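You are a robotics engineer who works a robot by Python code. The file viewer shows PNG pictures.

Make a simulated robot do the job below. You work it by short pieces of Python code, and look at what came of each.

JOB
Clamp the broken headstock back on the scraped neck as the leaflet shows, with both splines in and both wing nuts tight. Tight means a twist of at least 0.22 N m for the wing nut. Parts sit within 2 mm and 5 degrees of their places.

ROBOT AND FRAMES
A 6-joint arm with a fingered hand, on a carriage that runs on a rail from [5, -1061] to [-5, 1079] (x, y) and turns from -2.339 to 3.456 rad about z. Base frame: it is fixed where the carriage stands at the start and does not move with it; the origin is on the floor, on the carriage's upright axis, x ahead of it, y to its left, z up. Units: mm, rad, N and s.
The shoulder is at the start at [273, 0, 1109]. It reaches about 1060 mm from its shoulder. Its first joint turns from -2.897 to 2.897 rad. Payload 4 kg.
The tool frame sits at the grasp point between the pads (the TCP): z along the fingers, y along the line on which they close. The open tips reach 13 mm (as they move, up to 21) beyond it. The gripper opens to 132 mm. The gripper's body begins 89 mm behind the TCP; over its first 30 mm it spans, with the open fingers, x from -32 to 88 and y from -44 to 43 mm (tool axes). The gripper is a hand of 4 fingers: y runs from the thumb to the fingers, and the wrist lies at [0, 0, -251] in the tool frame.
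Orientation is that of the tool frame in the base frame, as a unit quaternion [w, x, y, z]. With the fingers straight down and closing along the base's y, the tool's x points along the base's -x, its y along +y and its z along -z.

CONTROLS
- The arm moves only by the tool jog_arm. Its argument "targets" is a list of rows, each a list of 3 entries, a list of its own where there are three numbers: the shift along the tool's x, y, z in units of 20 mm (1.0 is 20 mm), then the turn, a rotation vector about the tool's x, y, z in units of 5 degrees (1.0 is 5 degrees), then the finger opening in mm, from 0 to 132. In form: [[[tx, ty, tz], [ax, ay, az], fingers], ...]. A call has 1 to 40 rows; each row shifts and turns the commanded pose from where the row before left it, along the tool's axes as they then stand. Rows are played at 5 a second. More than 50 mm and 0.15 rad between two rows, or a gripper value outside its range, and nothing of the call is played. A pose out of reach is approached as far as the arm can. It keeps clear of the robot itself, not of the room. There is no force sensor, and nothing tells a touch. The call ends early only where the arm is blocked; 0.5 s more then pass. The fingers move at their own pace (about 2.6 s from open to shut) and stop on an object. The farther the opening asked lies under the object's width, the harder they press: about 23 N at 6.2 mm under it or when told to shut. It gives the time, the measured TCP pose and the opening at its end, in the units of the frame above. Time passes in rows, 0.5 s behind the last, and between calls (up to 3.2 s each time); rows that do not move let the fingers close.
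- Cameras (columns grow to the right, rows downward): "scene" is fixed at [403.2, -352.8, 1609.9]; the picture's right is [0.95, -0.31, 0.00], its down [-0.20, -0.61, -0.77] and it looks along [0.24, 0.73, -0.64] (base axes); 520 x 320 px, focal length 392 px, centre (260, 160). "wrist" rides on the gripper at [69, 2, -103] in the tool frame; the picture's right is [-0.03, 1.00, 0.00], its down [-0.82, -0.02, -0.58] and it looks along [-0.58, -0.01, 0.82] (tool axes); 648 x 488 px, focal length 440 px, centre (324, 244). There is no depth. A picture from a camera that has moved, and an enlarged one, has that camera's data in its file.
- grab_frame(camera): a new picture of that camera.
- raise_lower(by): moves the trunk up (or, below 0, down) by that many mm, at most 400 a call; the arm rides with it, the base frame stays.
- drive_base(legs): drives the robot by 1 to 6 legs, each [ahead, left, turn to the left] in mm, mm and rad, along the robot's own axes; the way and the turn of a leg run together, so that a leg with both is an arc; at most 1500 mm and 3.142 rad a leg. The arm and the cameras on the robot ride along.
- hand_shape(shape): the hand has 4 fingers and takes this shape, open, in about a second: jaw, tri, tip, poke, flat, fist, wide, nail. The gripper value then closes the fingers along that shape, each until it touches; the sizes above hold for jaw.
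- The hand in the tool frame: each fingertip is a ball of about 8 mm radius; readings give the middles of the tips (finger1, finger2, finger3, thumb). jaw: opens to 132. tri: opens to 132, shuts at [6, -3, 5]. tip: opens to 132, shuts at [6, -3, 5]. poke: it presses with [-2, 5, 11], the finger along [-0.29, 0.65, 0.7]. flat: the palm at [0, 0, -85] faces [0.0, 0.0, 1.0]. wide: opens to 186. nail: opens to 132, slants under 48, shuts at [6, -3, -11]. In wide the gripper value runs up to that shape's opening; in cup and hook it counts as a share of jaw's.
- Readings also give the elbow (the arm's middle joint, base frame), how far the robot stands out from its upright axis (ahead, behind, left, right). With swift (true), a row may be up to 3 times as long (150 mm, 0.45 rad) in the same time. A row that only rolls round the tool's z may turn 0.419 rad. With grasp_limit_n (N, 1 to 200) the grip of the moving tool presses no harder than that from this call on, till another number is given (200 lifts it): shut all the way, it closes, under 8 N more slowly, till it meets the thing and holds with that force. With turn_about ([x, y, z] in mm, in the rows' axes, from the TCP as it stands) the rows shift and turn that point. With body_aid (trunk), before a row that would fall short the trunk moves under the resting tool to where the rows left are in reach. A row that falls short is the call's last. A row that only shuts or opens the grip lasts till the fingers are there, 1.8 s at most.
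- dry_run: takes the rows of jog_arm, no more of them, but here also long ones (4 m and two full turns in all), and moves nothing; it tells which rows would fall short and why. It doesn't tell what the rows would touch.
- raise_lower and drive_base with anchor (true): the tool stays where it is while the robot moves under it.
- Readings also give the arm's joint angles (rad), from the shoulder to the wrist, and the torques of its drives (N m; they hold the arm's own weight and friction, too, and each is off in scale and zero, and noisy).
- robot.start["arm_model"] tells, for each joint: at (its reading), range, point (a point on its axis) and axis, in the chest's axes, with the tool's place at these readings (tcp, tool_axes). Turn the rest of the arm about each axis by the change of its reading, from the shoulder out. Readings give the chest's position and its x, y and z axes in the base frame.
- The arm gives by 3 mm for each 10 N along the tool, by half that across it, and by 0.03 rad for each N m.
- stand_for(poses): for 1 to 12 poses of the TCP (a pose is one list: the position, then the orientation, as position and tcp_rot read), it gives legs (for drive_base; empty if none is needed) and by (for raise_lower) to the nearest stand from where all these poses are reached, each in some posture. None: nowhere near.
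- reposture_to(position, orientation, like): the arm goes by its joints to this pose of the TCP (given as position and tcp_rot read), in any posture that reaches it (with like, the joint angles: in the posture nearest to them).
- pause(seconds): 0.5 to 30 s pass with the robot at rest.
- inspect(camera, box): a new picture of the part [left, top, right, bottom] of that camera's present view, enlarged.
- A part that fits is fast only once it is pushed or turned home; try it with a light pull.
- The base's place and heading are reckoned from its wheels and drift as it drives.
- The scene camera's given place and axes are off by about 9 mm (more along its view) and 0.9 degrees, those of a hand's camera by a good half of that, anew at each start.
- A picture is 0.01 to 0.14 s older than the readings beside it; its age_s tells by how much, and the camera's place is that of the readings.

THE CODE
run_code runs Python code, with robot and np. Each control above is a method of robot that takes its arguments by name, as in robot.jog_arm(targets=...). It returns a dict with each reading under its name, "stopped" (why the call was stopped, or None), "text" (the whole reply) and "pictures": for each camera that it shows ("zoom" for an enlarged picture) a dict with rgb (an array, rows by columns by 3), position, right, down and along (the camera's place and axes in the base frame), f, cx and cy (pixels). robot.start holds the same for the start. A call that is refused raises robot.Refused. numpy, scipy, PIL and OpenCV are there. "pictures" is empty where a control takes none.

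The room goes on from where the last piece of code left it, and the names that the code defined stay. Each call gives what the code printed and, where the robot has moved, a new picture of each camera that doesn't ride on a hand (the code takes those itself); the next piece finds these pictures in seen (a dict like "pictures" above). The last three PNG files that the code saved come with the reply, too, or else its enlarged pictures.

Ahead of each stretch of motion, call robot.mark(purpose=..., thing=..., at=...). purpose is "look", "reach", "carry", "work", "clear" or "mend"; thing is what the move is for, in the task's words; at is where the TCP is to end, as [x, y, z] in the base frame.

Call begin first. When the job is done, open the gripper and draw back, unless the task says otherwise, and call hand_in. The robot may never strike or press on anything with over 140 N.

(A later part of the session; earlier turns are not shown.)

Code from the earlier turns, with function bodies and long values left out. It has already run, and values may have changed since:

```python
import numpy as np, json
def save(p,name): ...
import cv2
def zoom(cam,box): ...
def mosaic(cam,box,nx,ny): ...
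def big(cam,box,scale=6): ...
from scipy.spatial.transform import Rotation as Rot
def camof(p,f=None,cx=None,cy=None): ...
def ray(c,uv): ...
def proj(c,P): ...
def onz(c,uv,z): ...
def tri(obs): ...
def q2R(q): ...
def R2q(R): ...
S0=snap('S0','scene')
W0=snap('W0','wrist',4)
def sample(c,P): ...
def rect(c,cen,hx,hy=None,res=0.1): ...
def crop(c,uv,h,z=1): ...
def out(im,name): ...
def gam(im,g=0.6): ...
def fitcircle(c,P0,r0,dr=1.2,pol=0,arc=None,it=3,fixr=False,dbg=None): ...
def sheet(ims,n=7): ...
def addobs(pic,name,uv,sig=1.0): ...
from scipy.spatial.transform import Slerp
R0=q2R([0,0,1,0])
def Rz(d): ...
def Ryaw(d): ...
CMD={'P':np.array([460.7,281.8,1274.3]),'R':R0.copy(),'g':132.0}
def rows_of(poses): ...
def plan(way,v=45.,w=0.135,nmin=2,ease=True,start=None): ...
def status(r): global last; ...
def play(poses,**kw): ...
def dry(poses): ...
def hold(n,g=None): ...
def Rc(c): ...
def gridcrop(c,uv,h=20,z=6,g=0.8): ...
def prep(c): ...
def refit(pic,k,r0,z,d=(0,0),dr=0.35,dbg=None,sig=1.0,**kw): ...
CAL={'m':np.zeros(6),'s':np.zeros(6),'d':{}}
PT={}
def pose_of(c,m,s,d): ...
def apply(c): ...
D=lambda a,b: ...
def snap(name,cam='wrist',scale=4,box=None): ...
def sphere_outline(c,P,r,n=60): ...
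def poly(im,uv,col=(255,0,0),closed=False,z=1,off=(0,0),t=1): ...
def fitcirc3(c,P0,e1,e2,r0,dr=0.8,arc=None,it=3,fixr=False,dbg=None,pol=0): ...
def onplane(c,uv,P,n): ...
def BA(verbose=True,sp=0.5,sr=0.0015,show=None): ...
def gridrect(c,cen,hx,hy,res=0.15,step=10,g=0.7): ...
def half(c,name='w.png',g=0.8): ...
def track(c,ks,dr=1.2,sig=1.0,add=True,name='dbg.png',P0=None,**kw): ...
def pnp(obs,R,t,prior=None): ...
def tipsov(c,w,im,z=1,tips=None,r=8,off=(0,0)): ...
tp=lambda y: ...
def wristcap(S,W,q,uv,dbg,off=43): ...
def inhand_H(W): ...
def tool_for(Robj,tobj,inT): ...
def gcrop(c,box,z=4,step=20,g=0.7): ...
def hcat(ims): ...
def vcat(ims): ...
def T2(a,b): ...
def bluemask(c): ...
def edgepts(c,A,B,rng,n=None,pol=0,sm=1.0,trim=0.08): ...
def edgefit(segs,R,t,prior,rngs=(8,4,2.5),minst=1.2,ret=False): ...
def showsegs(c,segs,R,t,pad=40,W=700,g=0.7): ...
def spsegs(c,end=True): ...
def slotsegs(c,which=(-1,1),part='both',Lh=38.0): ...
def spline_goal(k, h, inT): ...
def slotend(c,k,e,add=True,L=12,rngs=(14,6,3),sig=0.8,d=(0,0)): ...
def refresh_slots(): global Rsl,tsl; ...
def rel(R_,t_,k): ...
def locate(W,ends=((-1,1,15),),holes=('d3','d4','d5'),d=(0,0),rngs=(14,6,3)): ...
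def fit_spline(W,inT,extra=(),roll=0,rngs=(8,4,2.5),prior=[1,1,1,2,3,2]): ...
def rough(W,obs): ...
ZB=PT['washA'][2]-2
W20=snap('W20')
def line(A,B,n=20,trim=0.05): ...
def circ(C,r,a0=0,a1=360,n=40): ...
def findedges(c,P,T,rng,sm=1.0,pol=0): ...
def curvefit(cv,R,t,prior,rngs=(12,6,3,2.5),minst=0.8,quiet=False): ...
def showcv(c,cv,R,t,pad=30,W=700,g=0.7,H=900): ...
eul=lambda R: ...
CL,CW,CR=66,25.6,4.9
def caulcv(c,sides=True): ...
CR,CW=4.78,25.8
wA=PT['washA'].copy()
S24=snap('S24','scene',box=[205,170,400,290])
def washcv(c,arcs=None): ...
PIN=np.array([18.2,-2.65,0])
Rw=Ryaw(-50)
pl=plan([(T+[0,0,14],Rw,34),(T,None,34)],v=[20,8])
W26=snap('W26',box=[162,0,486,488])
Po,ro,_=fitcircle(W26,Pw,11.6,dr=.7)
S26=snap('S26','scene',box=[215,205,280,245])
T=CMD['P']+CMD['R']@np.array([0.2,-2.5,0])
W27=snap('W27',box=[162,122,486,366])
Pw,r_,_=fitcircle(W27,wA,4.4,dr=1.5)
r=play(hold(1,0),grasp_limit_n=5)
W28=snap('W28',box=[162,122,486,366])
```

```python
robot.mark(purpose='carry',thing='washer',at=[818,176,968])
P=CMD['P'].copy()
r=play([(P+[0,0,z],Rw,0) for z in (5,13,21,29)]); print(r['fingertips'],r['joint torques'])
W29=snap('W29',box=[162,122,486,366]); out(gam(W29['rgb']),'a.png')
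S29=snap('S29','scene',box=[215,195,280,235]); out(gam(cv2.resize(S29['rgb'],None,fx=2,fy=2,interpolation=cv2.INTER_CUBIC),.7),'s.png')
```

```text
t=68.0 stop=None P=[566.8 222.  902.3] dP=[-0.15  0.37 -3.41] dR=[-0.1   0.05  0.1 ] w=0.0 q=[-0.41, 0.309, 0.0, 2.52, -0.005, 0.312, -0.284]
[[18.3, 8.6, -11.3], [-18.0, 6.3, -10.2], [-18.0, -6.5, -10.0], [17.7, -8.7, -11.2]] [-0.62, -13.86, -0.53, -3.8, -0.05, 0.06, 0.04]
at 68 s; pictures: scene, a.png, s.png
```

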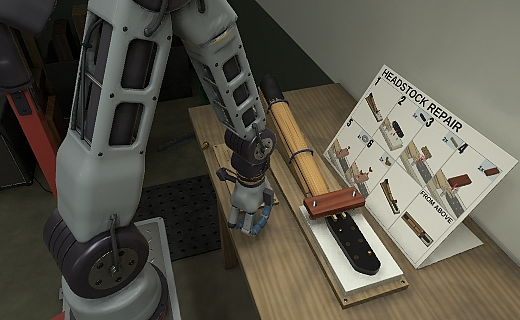

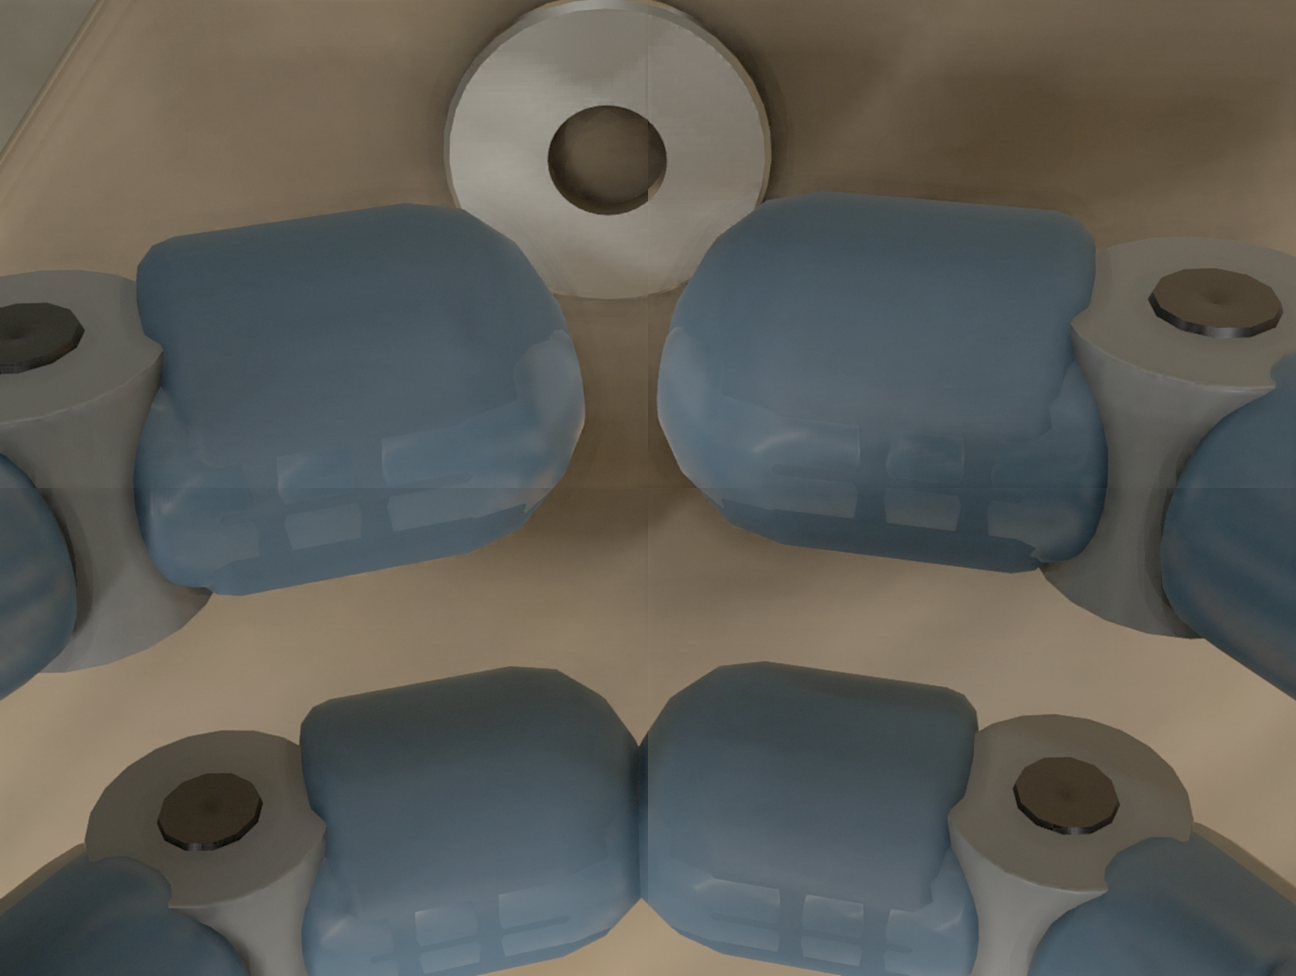

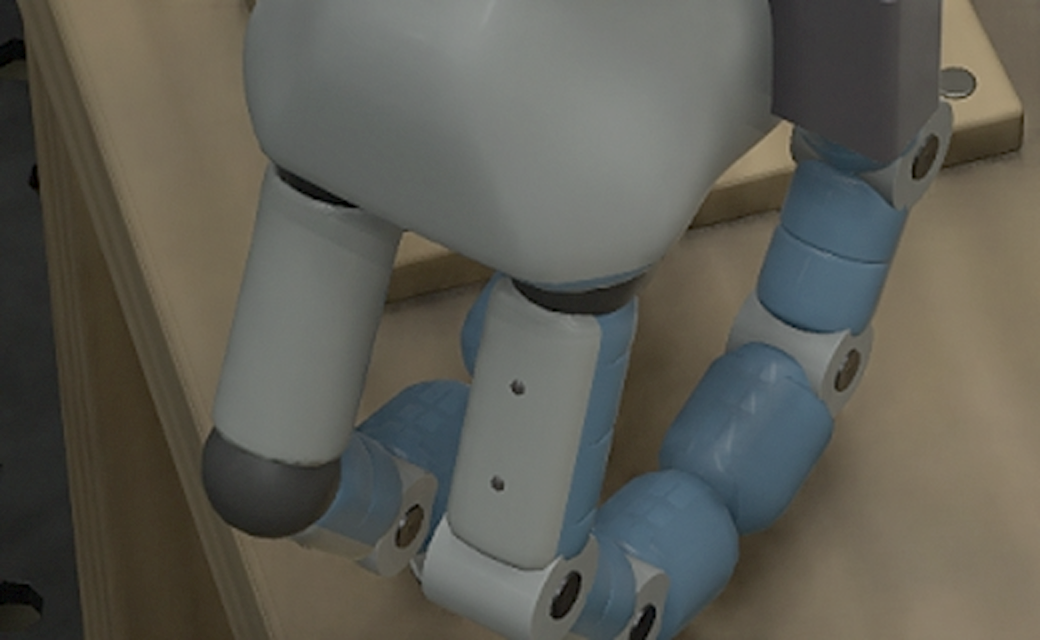

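```python
Pw,r_,_=fitcircle(W29,wA,4.4,dr=1.5); Po,ro,_=fitcircle(W29,Pw,11.6,dr=.5,pol=-1); print(Pw,r_,ro,W29['tR'].T@(Pw-W29['tP']),W29['TP']-CMD['P'])
Ry=lambda d:Rot.from_euler('y',d,degrees=True).as_matrix()
Rw2=Rw@Ry(-2.0)
PIN=np.array([18.0,-0.5,-11.1])
# tips' middle 4 mm over the bench, over the washer's middle
T=np.array([wA[0]+0.2,wA[1]-0.5,ZB+4.0])-Rw2@PIN; print(T,CMD['P'])
robot.mark(purpose='mend',thing='washer',at=T.tolist())
P=CMD['P'].copy()
pl=[(P+(T-P)*[s,s,0]+[0,0,-z],Slerp([0,1],Rot.from_matrix([Rw,Rw2]))(s).as_matrix(),34) for s,z in ((.2,1),(.4,3),(.6,6),(.8,9),(1,13),(1,17),(1,21))]+[(T+[0,0,z],Rw2,34) for z in (6,3,0)]
r=play(pl,grasp_limit_n=5); print(r['fingertips'],r['joint torques'])
W30=snap('W30',box=[162,122,486,366])
Pw,r_,_=fitcircle(W30,wA,4.4,dr=1.5); print(Pw,r_,W30['tR'].T@(Pw-W30['tP']),W30['TP']-CMD['P'])
out(gam(W30['rgb']),'w.png')
```

```text
[553.24 233.41 883.67] 4.347136185713081 11.537045508023851 [17.79 -1.83 22.01] [-0.82 -0.56 -0.01]
[567.36 221.46 875.25] [566.95 221.63 905.71]
t=70.3 stop=None P=[567.2 222.6 877.1] dP=[-0.16  1.14  1.85] dR=[0.23 0.12 0.05] w=33.8 q=[-0.433, 0.391, 0.0, 2.531, -0.141, 0.215, -0.127]
[[17.6, 24.7, -12.4], [-18.1, 25.3, -11.8], [-18.1, -25.4, -11.3], [18.0, -25.8, -11.4]] [-0.58, -12.48, -0.64, -2.08, 0.04, -0.23, 0.03]
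[554.39 233.81 883.67] 4.436549964581586 [17.04 -1.91 -4.67] [-0.42  0.46  4.3 ]
at 70 s; pictures: scene, w.png
```

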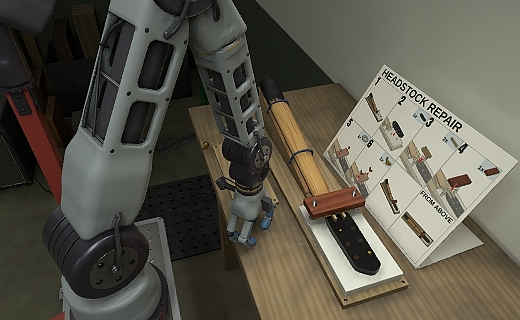

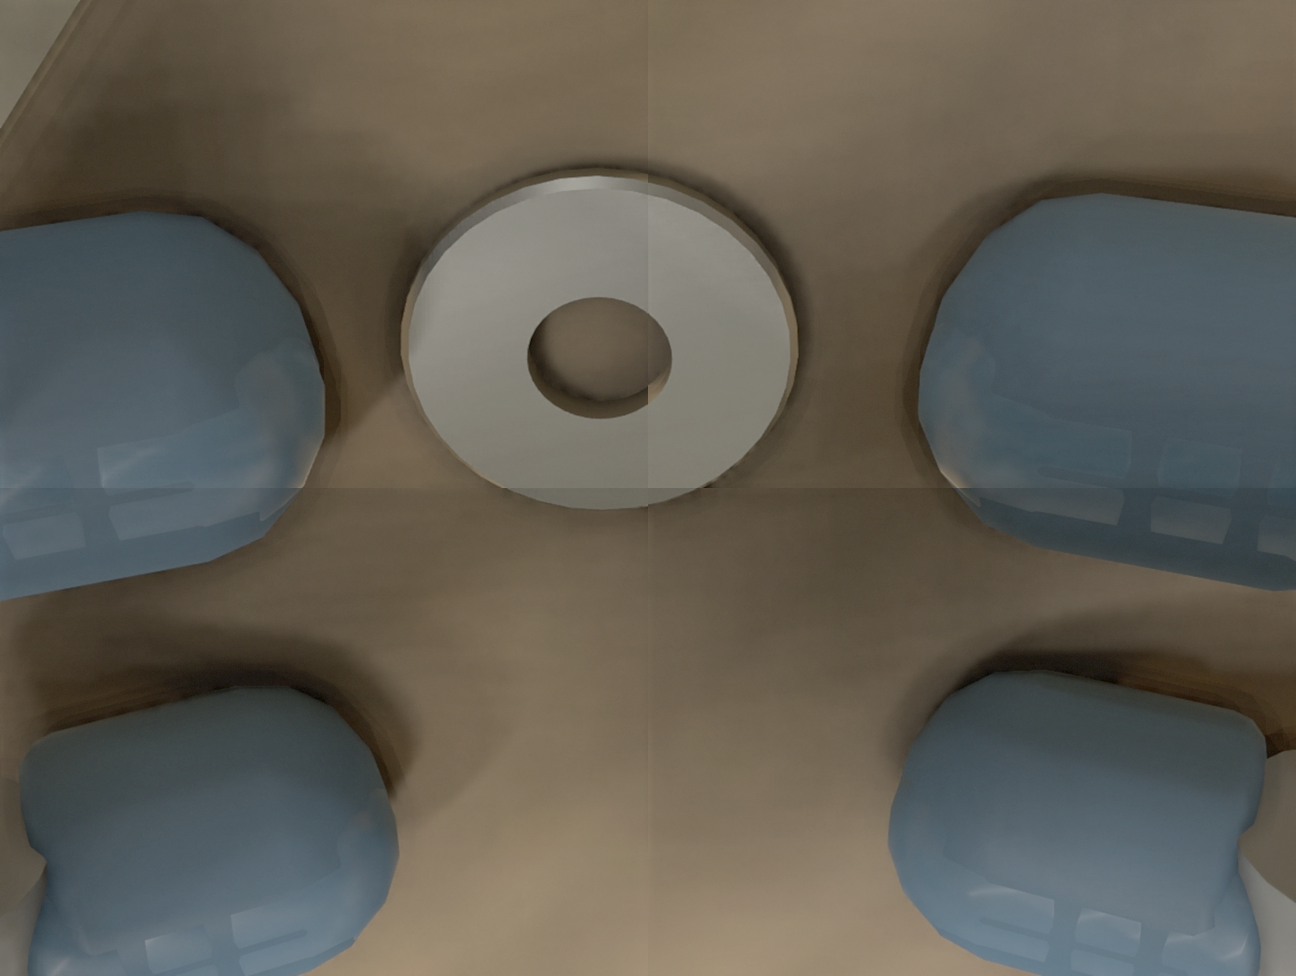

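```python
r=play(hold(3,0),grasp_limit_n=5); print(r['fingertips'],r['joint torques'])
W31=snap('W31',box=[162,122,486,366])
Pw,r_,_=fitcircle(W31,wA,4.4,dr=1.5); print(Pw,r_,W31['tR'].T@(Pw-W31['tP']),W31['TP']-CMD['P'])
out(gam(W31['rgb']),'w.png')
```

```text
t=71.4 stop=None P=[567.4 222.8 877. ] dP=[0.04 1.34 1.75] dR=[0.22 0.38 0.05] w=16.5 q=[-0.431, 0.391, 0.0, 2.529, -0.131, 0.216, -0.141]
[[17.8, 15.9, -11.2], [-18.1, 12.1, -11.2], [-17.4, -11.8, -10.7], [18.3, -17.8, -11.1]] [0.15, -12.57, -0.31, -2.51, -0.02, -0.25, 0.04]
[555.37 234.13 883.67] 4.458543010333756 [16.69 -1.24 -4.79] [-0.17  0.63  4.13]
at 71 s; pictures: scene, w.png
```

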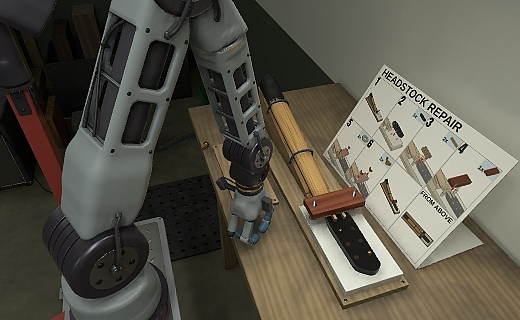

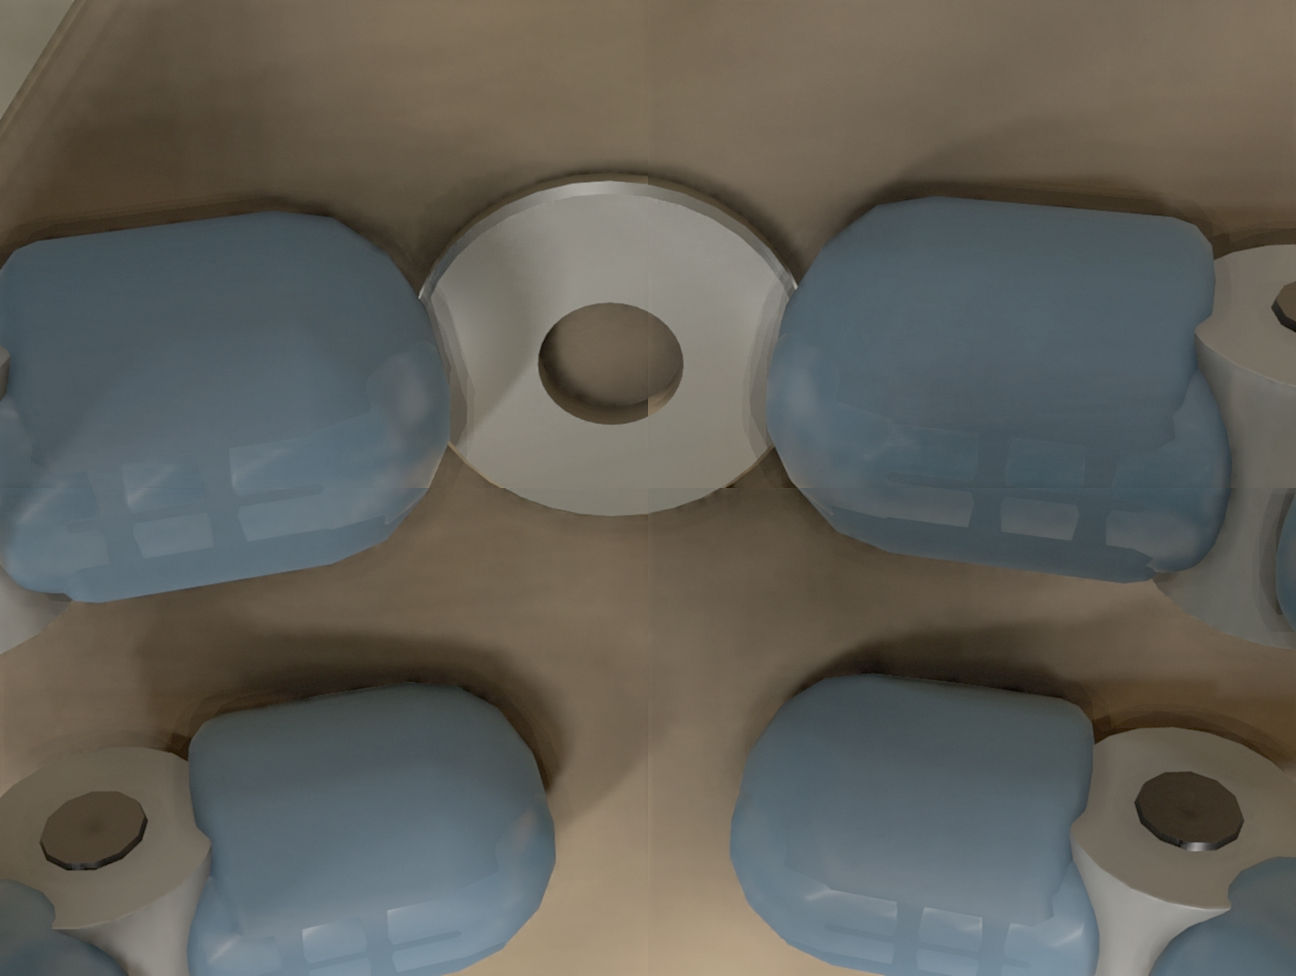

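```python
P=CMD['P'].copy()
r=play([(P+[0,0,z],Rw2,0) for z in (1.2,2.4,3.0,3.0,3.0)],grasp_limit_n=7); print(r['fingertips'],r['joint torques'])
W32=snap('W32',box=[162,122,486,366])
Pw,r_,_=fitcircle(W32,wA,4.4,dr=1.5); print(Pw,r_,W32['tR'].T@(Pw-W32['tP']),W32['TP']-CMD['P'])
out(gam(W32['rgb']),'w.png')
```

```text
t=72.6 stop=None P=[566.9 221.  878.3] dP=[-0.46 -0.46  0.05] dR=[-0.02  0.11 -0.06] w=8.4 q=[-0.433, 0.387, 0.0, 2.531, -0.141, 0.218, -0.127]
[[17.8, 15.9, -11.2], [-17.8, 6.5, -12.1], [-17.9, -6.1, -11.7], [17.5, -17.1, -11.1]] [-0.86, -14.5, -0.37, -2.63, 0.1, -0.19, -0.01]
[554.53 233.99 883.67] 4.3886160149403395 [17.85 -1.11 -5.04] [-0.37 -0.52  0.98]
at 73 s; pictures: scene, w.png
```

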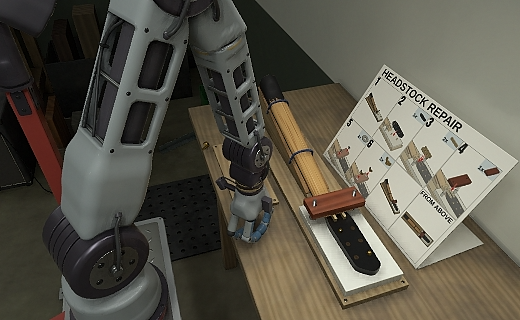

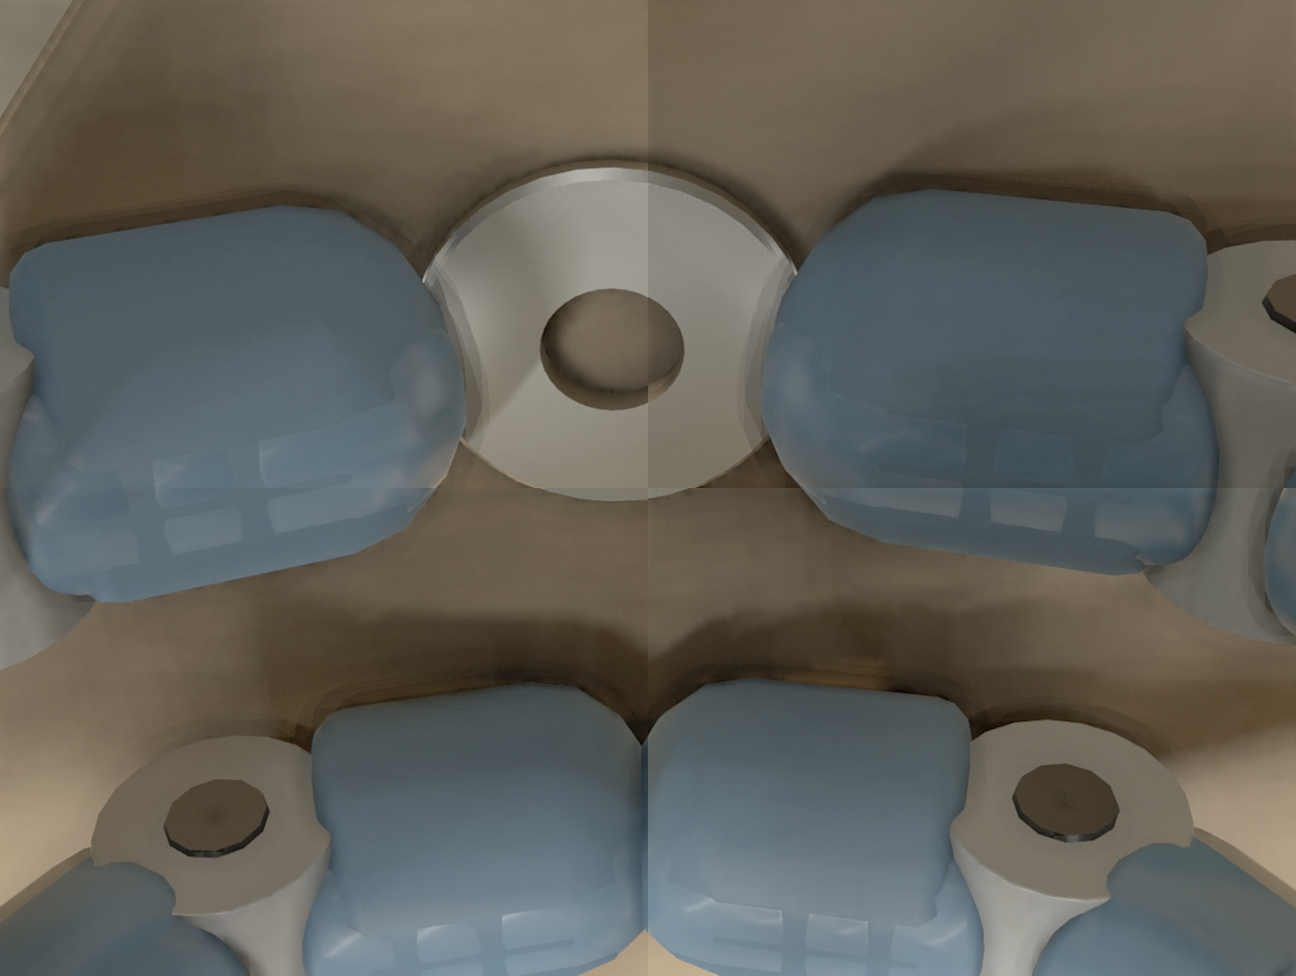

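```python
robot.mark(purpose='carry',thing='washer',at=[818,176,968])
P=CMD['P'].copy()
r=play([(P+[0,0,z],Rw2,0) for z in (1,2,3.5,6,10)]); print(r['fingertips'],r['joint torques'])
W33=snap('W33',box=[162,122,486,366])
out(gam(W33['rgb']),'w.png')
```

```text
t=73.9 stop=None P=[566.4 222.5 886.1] dP=[-0.96  1.04 -2.15] dR=[0.08 0.07 0.1 ] w=7.6 q=[-0.433, 0.36, 0.0, 2.531, -0.136, 0.244, -0.134]
[[17.9, 16.6, -9.7], [-17.8, 6.5, -12.1], [-17.9, -6.1, -11.7], [17.5, -17.0, -10.7]] [-0.46, -14.12, -0.47, -3.55, 0.01, 0.09, 0.0]
at 74 s; pictures: scene, w.png
```

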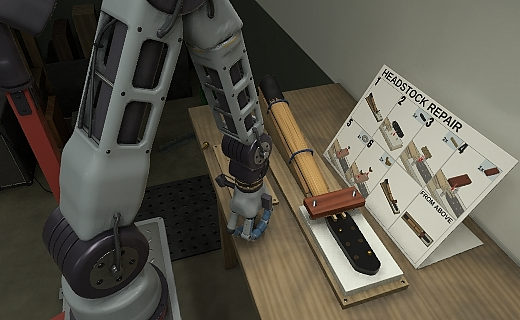

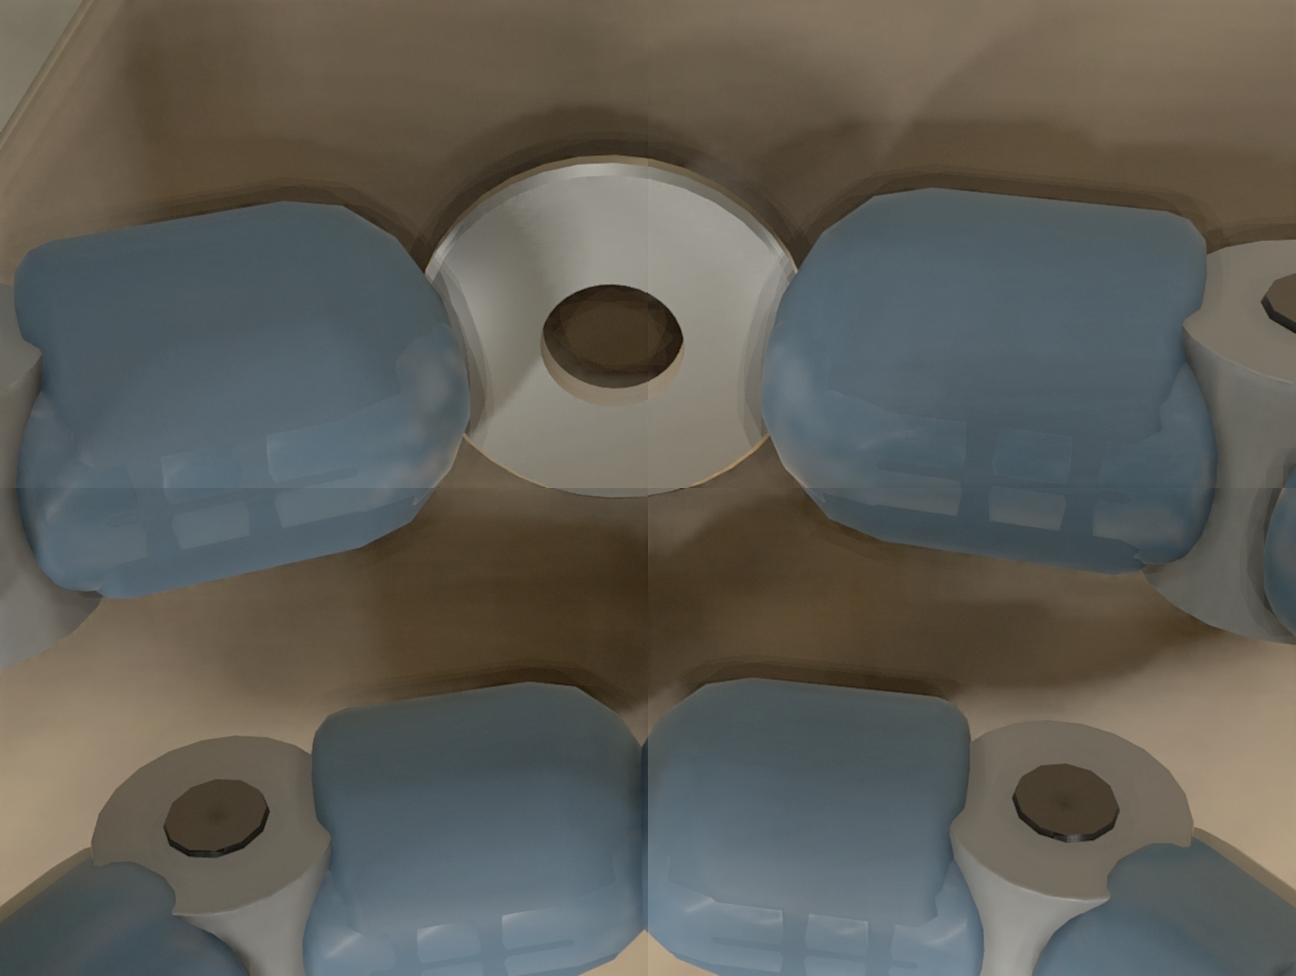

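```python
WO,WI=11.57,4.39
def washcv(c): return [(c,circ((0,0,0),WI)),(c,circ((0,0,0),WO,135,225,20)),(c,circ((0,0,0),WO,-45,45,20))]
def fit_washer(W,inT,rngs=(14,8,4,3)):
    cv=washcv(W)
    R_,t_=curvefit(cv,W['tR']@inT[0],W['tP']+W['tR']@inT[1],[2,2,2,4,4,.01],rngs=rngs,minst=0.5)
    T=(W['tR'].T@R_,W['tR'].T@(t_-W['tP'])); print('normal',R_[:,2],'at',t_,'in tool',T[1],T[0][:,2])
    return T,R_,t_,showcv(W,cv,R_,t_,pad=60)
WinT,R_,t_,im=fit_washer(W33,(Ry(2)@R0.T,np.array([17.9,-1.1,-4.7]))); out(im,'a.png')
b1=onz(S0,(1929,1675),ZB); b2=onz(W0,(2*0+320+302,360+914),ZB); b3=onz(S0,(1062+120,524+240),ZB); print(b1,b2,b3)
d=(b3-b1)/np.linalg.norm(b3-b1); tp1=onplane(S0,(2752,812),b1,d); tp3=onplane(S0,(1673,35),b3,d); print(tp1,tp3)
```

```text
curves [(40, 0.0, 0.2), (20, -0.1, 0.2), (18, 1.2, 1.2)] shift [-0.01 -0.01 -0.02] [ 1.33 -0.43 -0.  ]
normal [-0.02 -0.01  1.  ] at [554.73 234.38 892.03] in tool [17.91 -1.11 -4.68] [-0.03 -0.02 -1.  ]
[876.61  14.02 881.71] [874.71  12.01 881.71] [848.48 433.79 881.71]
[1029.09   24.24 1142.11] [ 999.24  443.9  1144.83]
at 74 s; pictures: a.png
```

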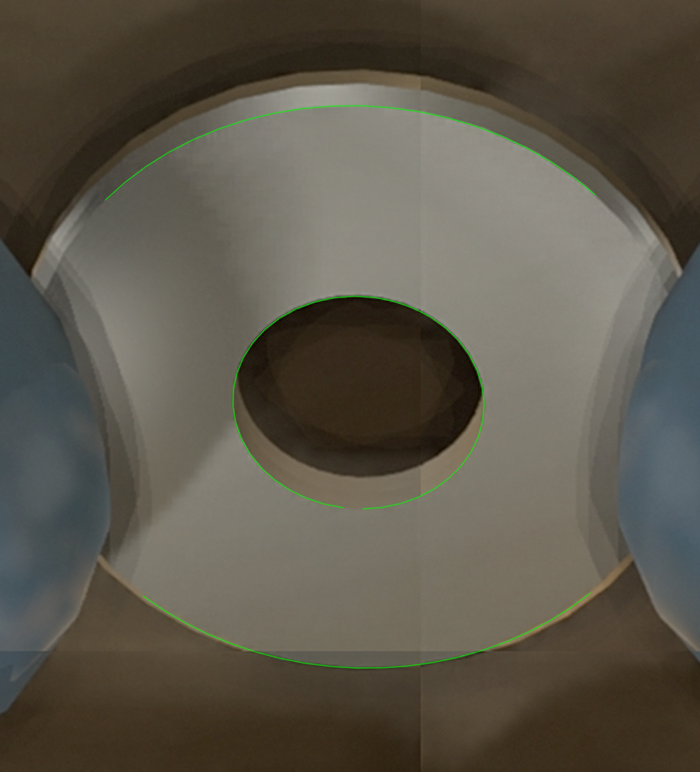

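```python
Pf=PT['studR']+[0,0,2+3.5]-Rw2@WinT[1]-[-0.3,0.2,0.2]; print(Pf)
P=CMD['P'].copy()
pl=plan([(P+[3,0,35],None,None),([610,212,985],None,None),([700,195,1005],None,None),(Pf+[-6,0,16],None,None),(Pf,None,None)],v=[16,28,32,28,9])
r=play(pl); print(r['fingertips'])
W34=snap('W34'); half(W34); print(W34['TP']-CMD['P'])
WinT,R_,t_,im=fit_washer(W34,WinT)
S34=snap('S34','scene',box=[325,170,390,210])
out(hcat([im,gam(cv2.resize(S34['rgb'],None,fx=2,fy=2,interpolation=cv2.INTER_CUBIC))]),'a.png')
```

```text
[816.81 174.58 984.08]
t=77.4 stop=None P=[816.6 174.  983.8] dP=[-0.21 -0.58 -0.28] dR=[-0.17 -0.2   0.05] w=7.5 q=[-0.161, 0.508, 0.0, 1.806, -0.044, 0.806, -0.508]
[[17.9, 16.6, -9.7], [-17.8, 6.5, -12.1], [-17.9, -6.1, -11.7], [17.5, -17.0, -10.7]]
[-1.63  0.38  0.81]
curves [(40, 0.1, 0.2), (20, -0.2, 0.2), (19, 0.3, 1.0)] shift [-0.03  0.16 -0.1 ] [-0.25 -0.33  0.  ]
normal [-0.02 -0.    1.  ] at [802.82 188.21 988.81] in tool [17.95 -0.95 -4.58] [-0.02 -0.02 -1.  ]
at 77 s; pictures: scene, w.png, a.png
```

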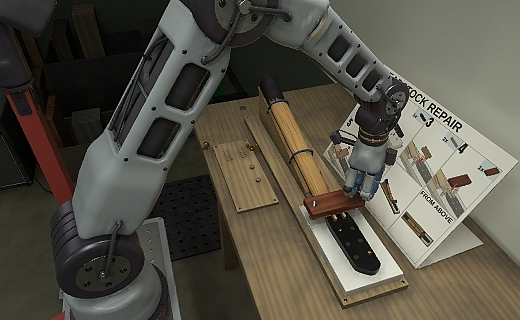

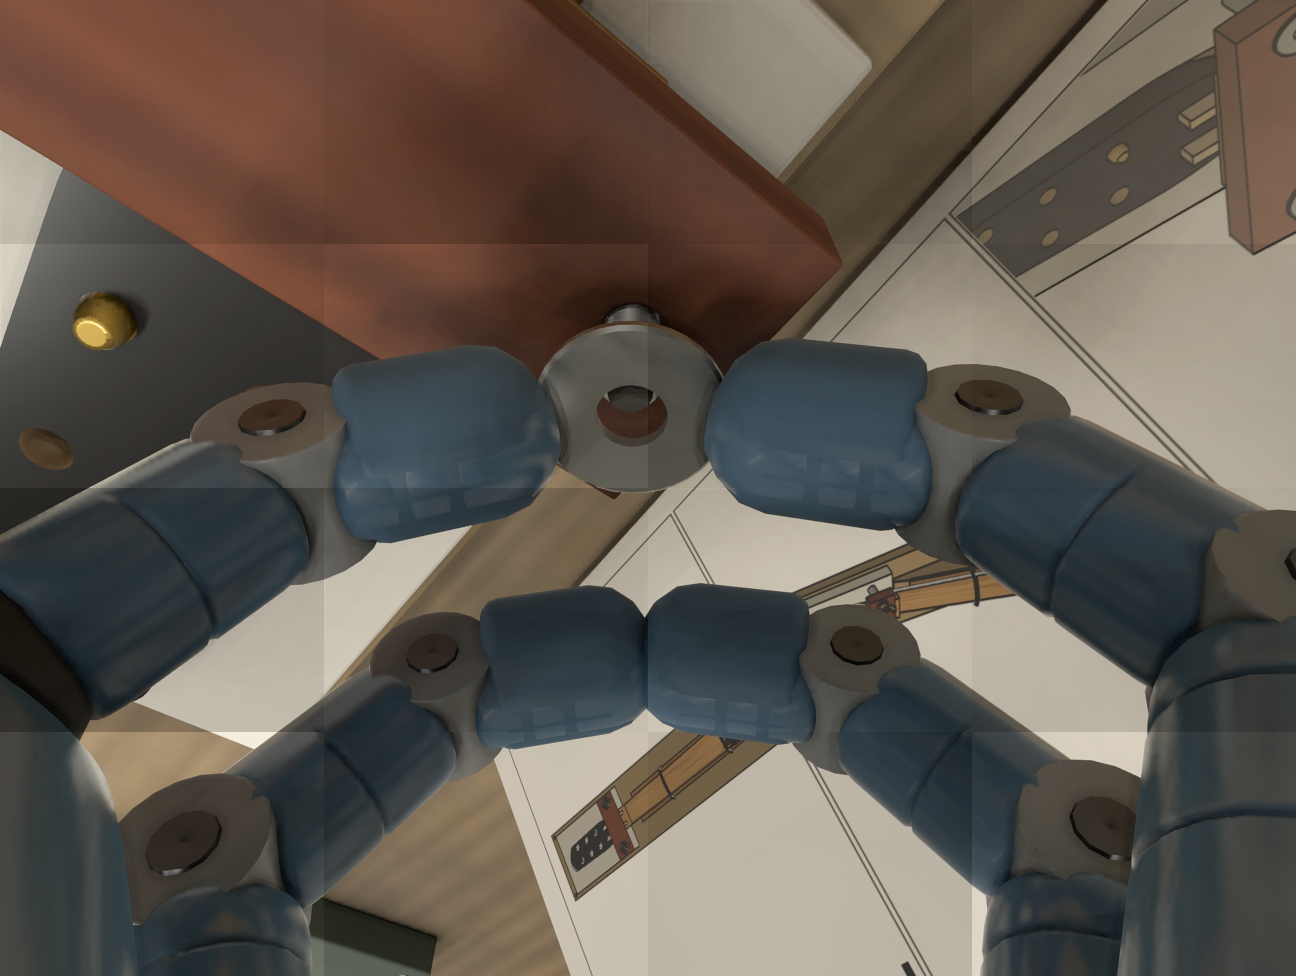

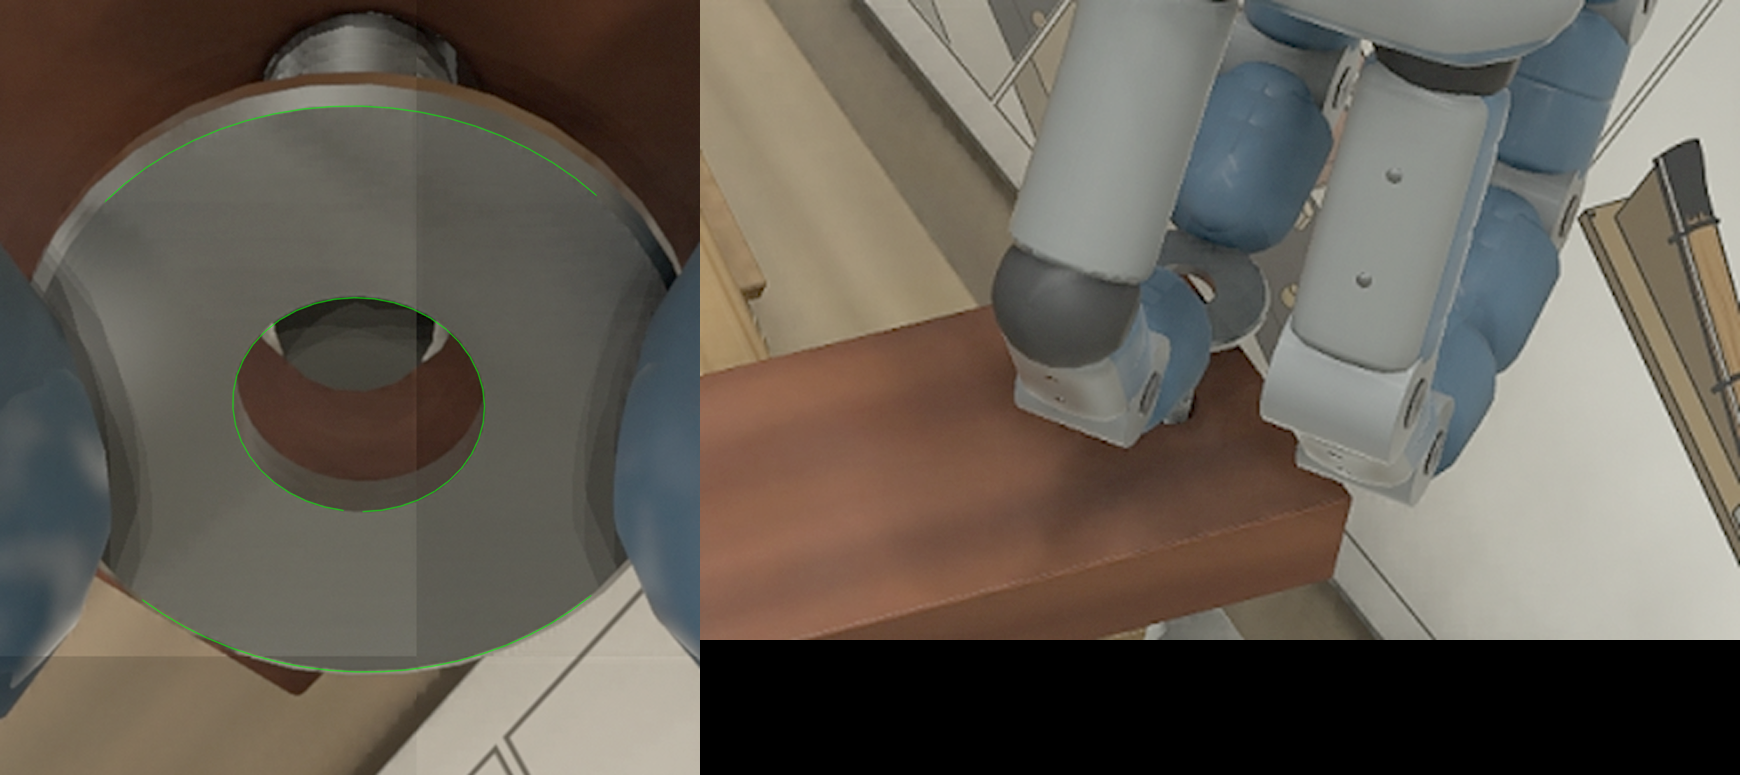

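```python
Rk,tk=curvefit(caulcv(S24)[2:]+[(S24,line((-CL,-CW,0),(-CL,CW,0)))],Rz(0.4),[754.1,187.4,967.9],[1,1,.4,.2,.2,.5],rngs=(8,5,4)); print('caul',eul(Rk),tk)
def wcirc(C,r,a0=0,a1=360,n=40): return circ(C,r,a0,a1,n)
def cauledge(a,b,n=30): return line(Rk@np.array(a,float)+tk,Rk@np.array(b,float)+tk,n)
def localize(W,curves,rngs=(24,12,6,3),prior=[1,1,1,.12,.12,.12]):
    """fit the known world to the picture, and put the camera right"""
    o=W['tP'].copy(); cv=[(W,(P-o,T)) for P,T in curves]
    R_,t_=curvefit(cv,np.eye(3),o,prior,rngs=rngs,minst=0.5)
    im=showcv(W,cv,R_,t_,W=1000)
    TR=R_.T@W['tR']; TP=R_.T@(W['tP']-t_)+o
    CAL['d'][W['name']]=np.r_[TP-W['TP'],Rot.from_matrix(TR@W['TR'].T).as_rotvec()]; apply(W)
    print('true-cmd',W['tP']-W['cP'],Rot.from_matrix(W['tR']@W['cR'].T).as_rotvec(degrees=True))
    return im
im=localize(W34,[wcirc(PT['d3'],5),wcirc(PT['studR'],2.95,-50-50,-50+50,20),cauledge((20,-CW,0),(45,-CW,0)),cauledge((25,CW,0),(CL,CW,0)),cauledge((CL,14,0),(CL,CW,0),10),wcirc(PT['pin1'],2.3)])
WinT,R_,t_,im2=fit_washer(W34,WinT,rngs=(4,3))
cv=washcv(W34)+[(S34,circ((0,0,0),WO,-70,20,20)),(S34,circ((0,0,0),WI,-40,60,12))]
R_,t_=curvefit(cv,R_,t_,[1,1,1,2,2,.01],rngs=(6,4,3)); print(t_-PT['studR'],W34['tR'].T@(t_-W34['tP']))
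out(hcat([im,showcv(S34,cv,R_,t_,W=500)]),'a.png')
```

```text
curves [(20, -0.2, 0.2), (39, 0.0, 0.0), (40, -0.0, 0.0), (20, 0.2, 0.2)] shift [-0.16 -0.88 -0.38] [0.14 0.31 0.29]
caul [0.14 0.31 0.69] [753.95 186.52 967.52]
curves [(40, -0.7, 0.7), (14, -0.1, 1.5), (4, 0.4, 1.4), (30, -0.0, 0.0), (10, -0.0, 0.3), (40, 0.0, 0.7)] shift [-0.93  0.45 -0.33] [-0.49  0.08 -0.24]
true-cmd [-0.69 -0.08  1.14] [ 0.38 -0.08  0.27]
curves [(40, 0.1, 0.2), (20, -0.2, 0.3), (19, 0.4, 1.0)] shift [ 0.03 -0.   -0.05] [-0.   -0.09 -0.  ]
normal [-0.03 -0.01  1.  ] at [803.71 187.64 989.19] in tool [17.92 -0.95 -4.53] [-0.02 -0.02 -1.  ]
curves [(40, 0.0, 0.2), (20, -0.2, 0.3), (20, 0.4, 1.0), (14, 0.0, 0.5), (7, -0.5, 0.5)] shift [-0.11  0.01  0.17] [-0.08  0.23 -0.  ]
[-0.41 -0.18  6.54] [18.02 -0.95 -4.71]
at 77 s; pictures: a.png
```

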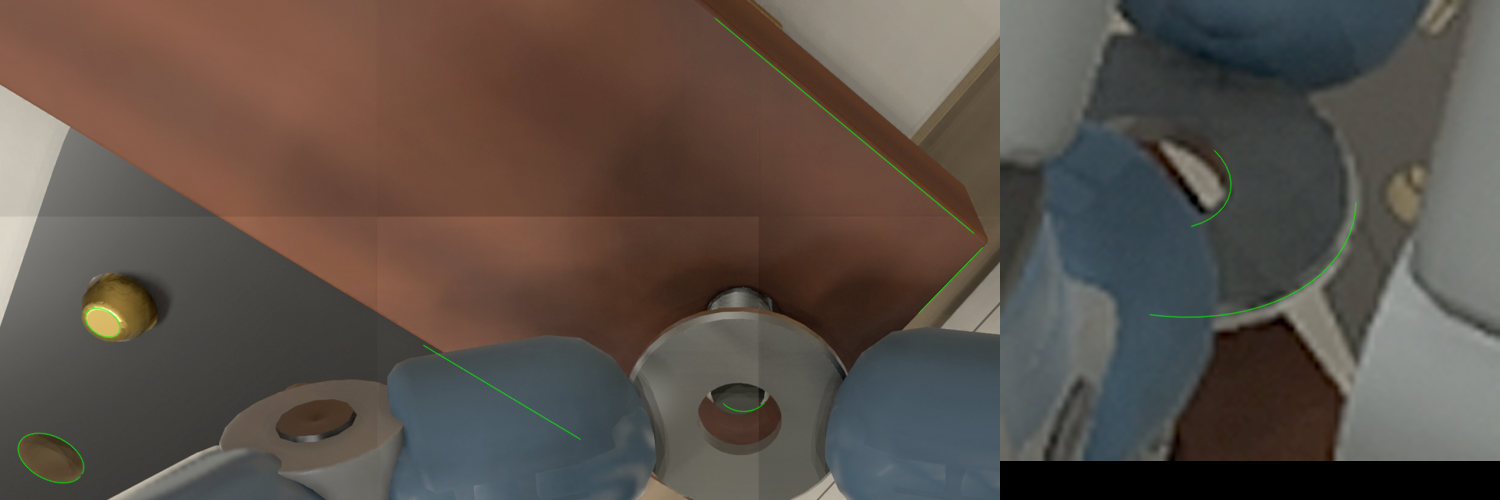

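```python
im=localize(W34,[wcirc(PT['d3'],5),wcirc(PT['studR'],2.95,-50-60,-50+60,60),wcirc(PT['pin1'],2.3,n=20)],rngs=(8,5,3),prior=[.7,.7,.7,.1,.1,.1])
R_,t_=curvefit(cv,W34['tR']@WinT[0],W34['tP']+W34['tR']@WinT[1],[1,1,1,2,2,.01],rngs=(6,4,3)); print(t_-PT['studR'],W34['tR'].T@(t_-W34['tP']))
cs=[(W34,wcirc(PT['studR'],2.95)),(W34,wcirc(PT['studR']-[0,0,1],4.0))]
out(hcat([showcv(W34,cs,np.eye(3),np.zeros(3),pad=40,W=700,g=.5),showcv(S34,cv,R_,t_,W=500)]),'a.png')
```

```text
curves [(40, -0.2, 0.3), (60, 0.0, 0.3), (20, 0.1, 0.9)] shift [ 0.01 -1.09 -0.68] [-0.03 -0.11 -0.21]
true-cmd [-0.7   1.01  1.82] [0.41 0.03 0.49]
curves [(40, 0.2, 0.3), (20, -0.0, 0.3), (20, 0.5, 1.3), (13, 0.2, 0.7), (9, -0.7, 0.7)] shift [ 0.25 -0.02 -0.41] [-0.03 -0.58 -0.  ]
[-0.23  0.58  6.67] [17.67 -0.97 -4.12]
at 77 s; pictures: a.png
```

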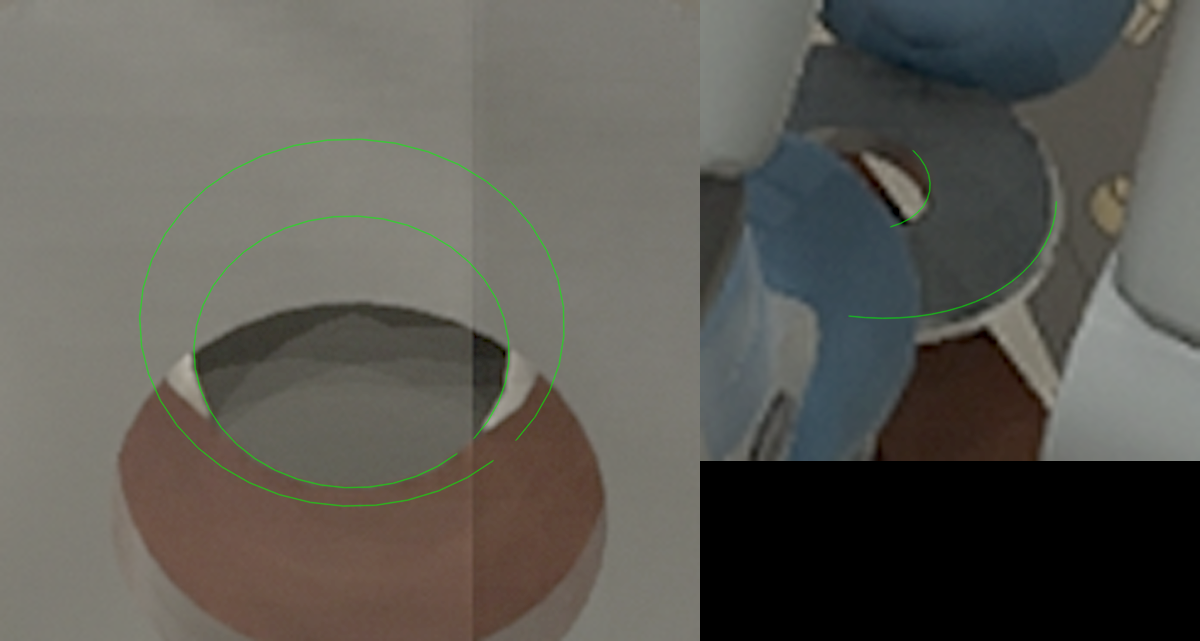

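```python
P1=CMD['P']+[0.25,-0.5,0]
r=play([(P1+[0,0,-z],Rw2,0) for z in (1.5,3.5,5.5,7.5,10,13,16,18.3)]); print(r['fingertips'],r['joint torques'])
W35=snap('W35',box=[162,122,486,366]); out(gam(W35['rgb']),'w.png')
```

```text
t=79.3 stop=None P=[816.6 175.1 965.9] dP=[-0.46  1.02  0.12] dR=[-0.17 -0.2   0.05] w=7.5 q=[-0.161, 0.534, 0.0, 1.82, -0.045, 0.768, -0.506]
[[17.9, 16.6, -9.7], [-17.8, 6.5, -12.1], [-17.9, -6.1, -11.7], [17.5, -17.0, -10.7]] [-0.52, -23.15, -0.43, -6.86, -0.05, -0.1, 0.01]
at 79 s; pictures: scene, w.png
```

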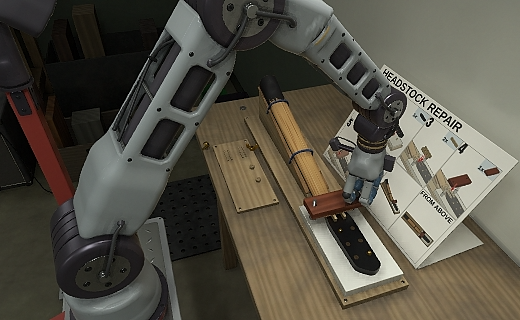

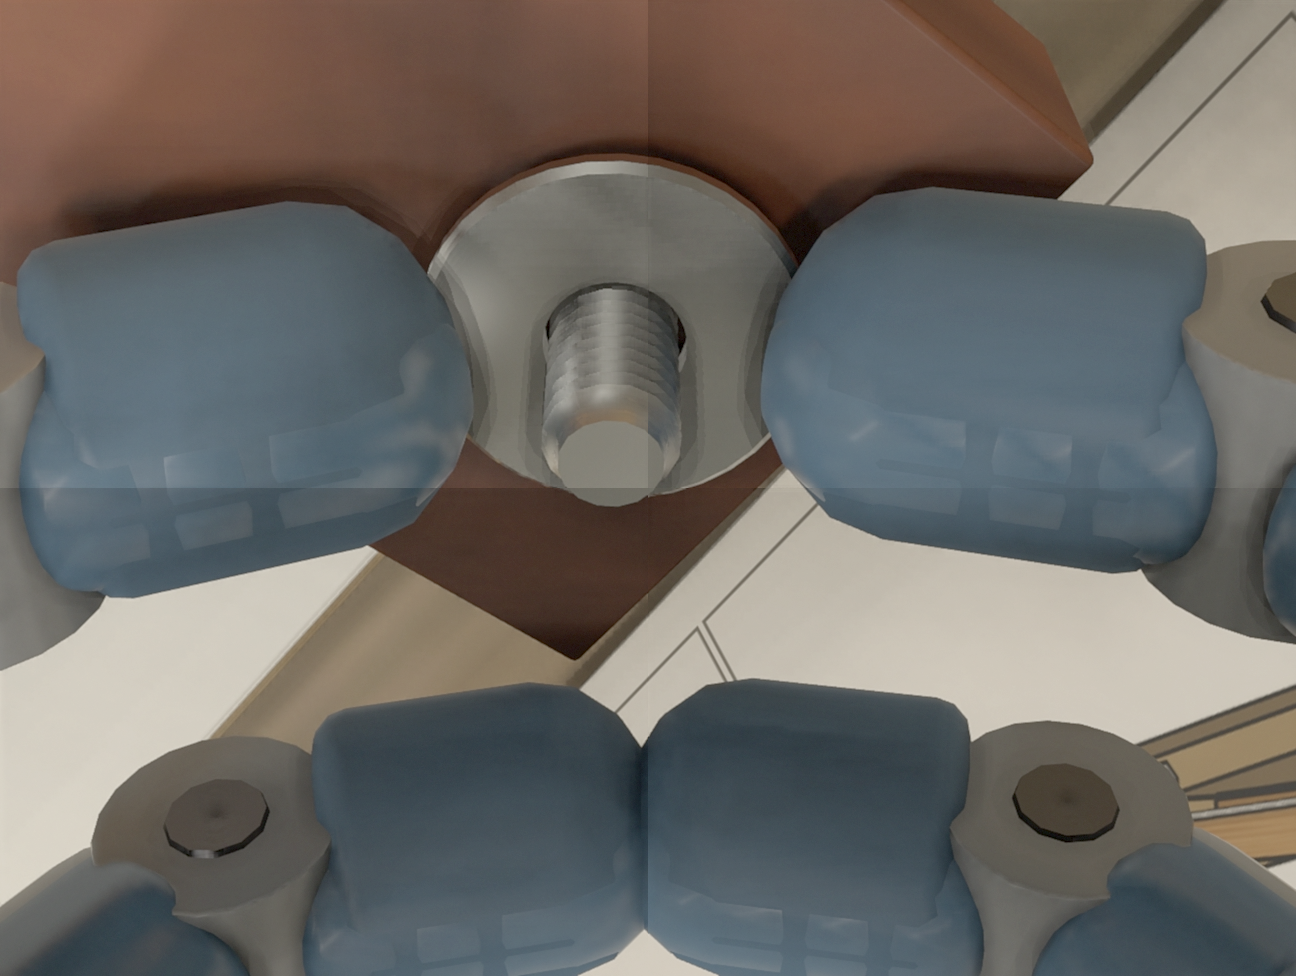

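```python
P=CMD['P'].copy()
robot.mark(purpose='clear',thing='washer',at=(P+[0,0,40]).tolist())
r=play([(P+[0,0,0.3],Rw2,32),(P+[0,0,0.6],Rw2,32),(P+[0,0,1.5],Rw2,32)]+plan([(P+[0,0,24],None,34),(P+[-18,8,42],None,34)],v=14,start=(P+[0,0,1.5],Rw2,32)))
S36=snap('S36','scene',box=[215,65,345,145]); out(gcrop(S36,(0,0,1040,640),1.5,step=50),'a.png')
S36b=snap('S36b','scene',box=[295,175,360,215]); out(gam(cv2.resize(S36b['rgb'],None,fx=2,fy=2,interpolation=cv2.INTER_CUBIC)),'b.png')
ZBD=ZB+20
print('board corner',tri([(S0,(433+120,217+240)),(W20,(2*325,2*497))]))
```

```text
t=82.5 stop=None P=[ 798.6  182.7 1006.6] dP=[-0.46  0.62 -1.18] dR=[-0.17 -0.2  -0.05] w=33.7 q=[-0.182, 0.447, 0.0, 1.841, -0.044, 0.834, -0.489]
board corner (array([672.72, 671.21, 896.59]), [5.59, 5.59])
at 82 s; pictures: scene, a.png, b.png
```

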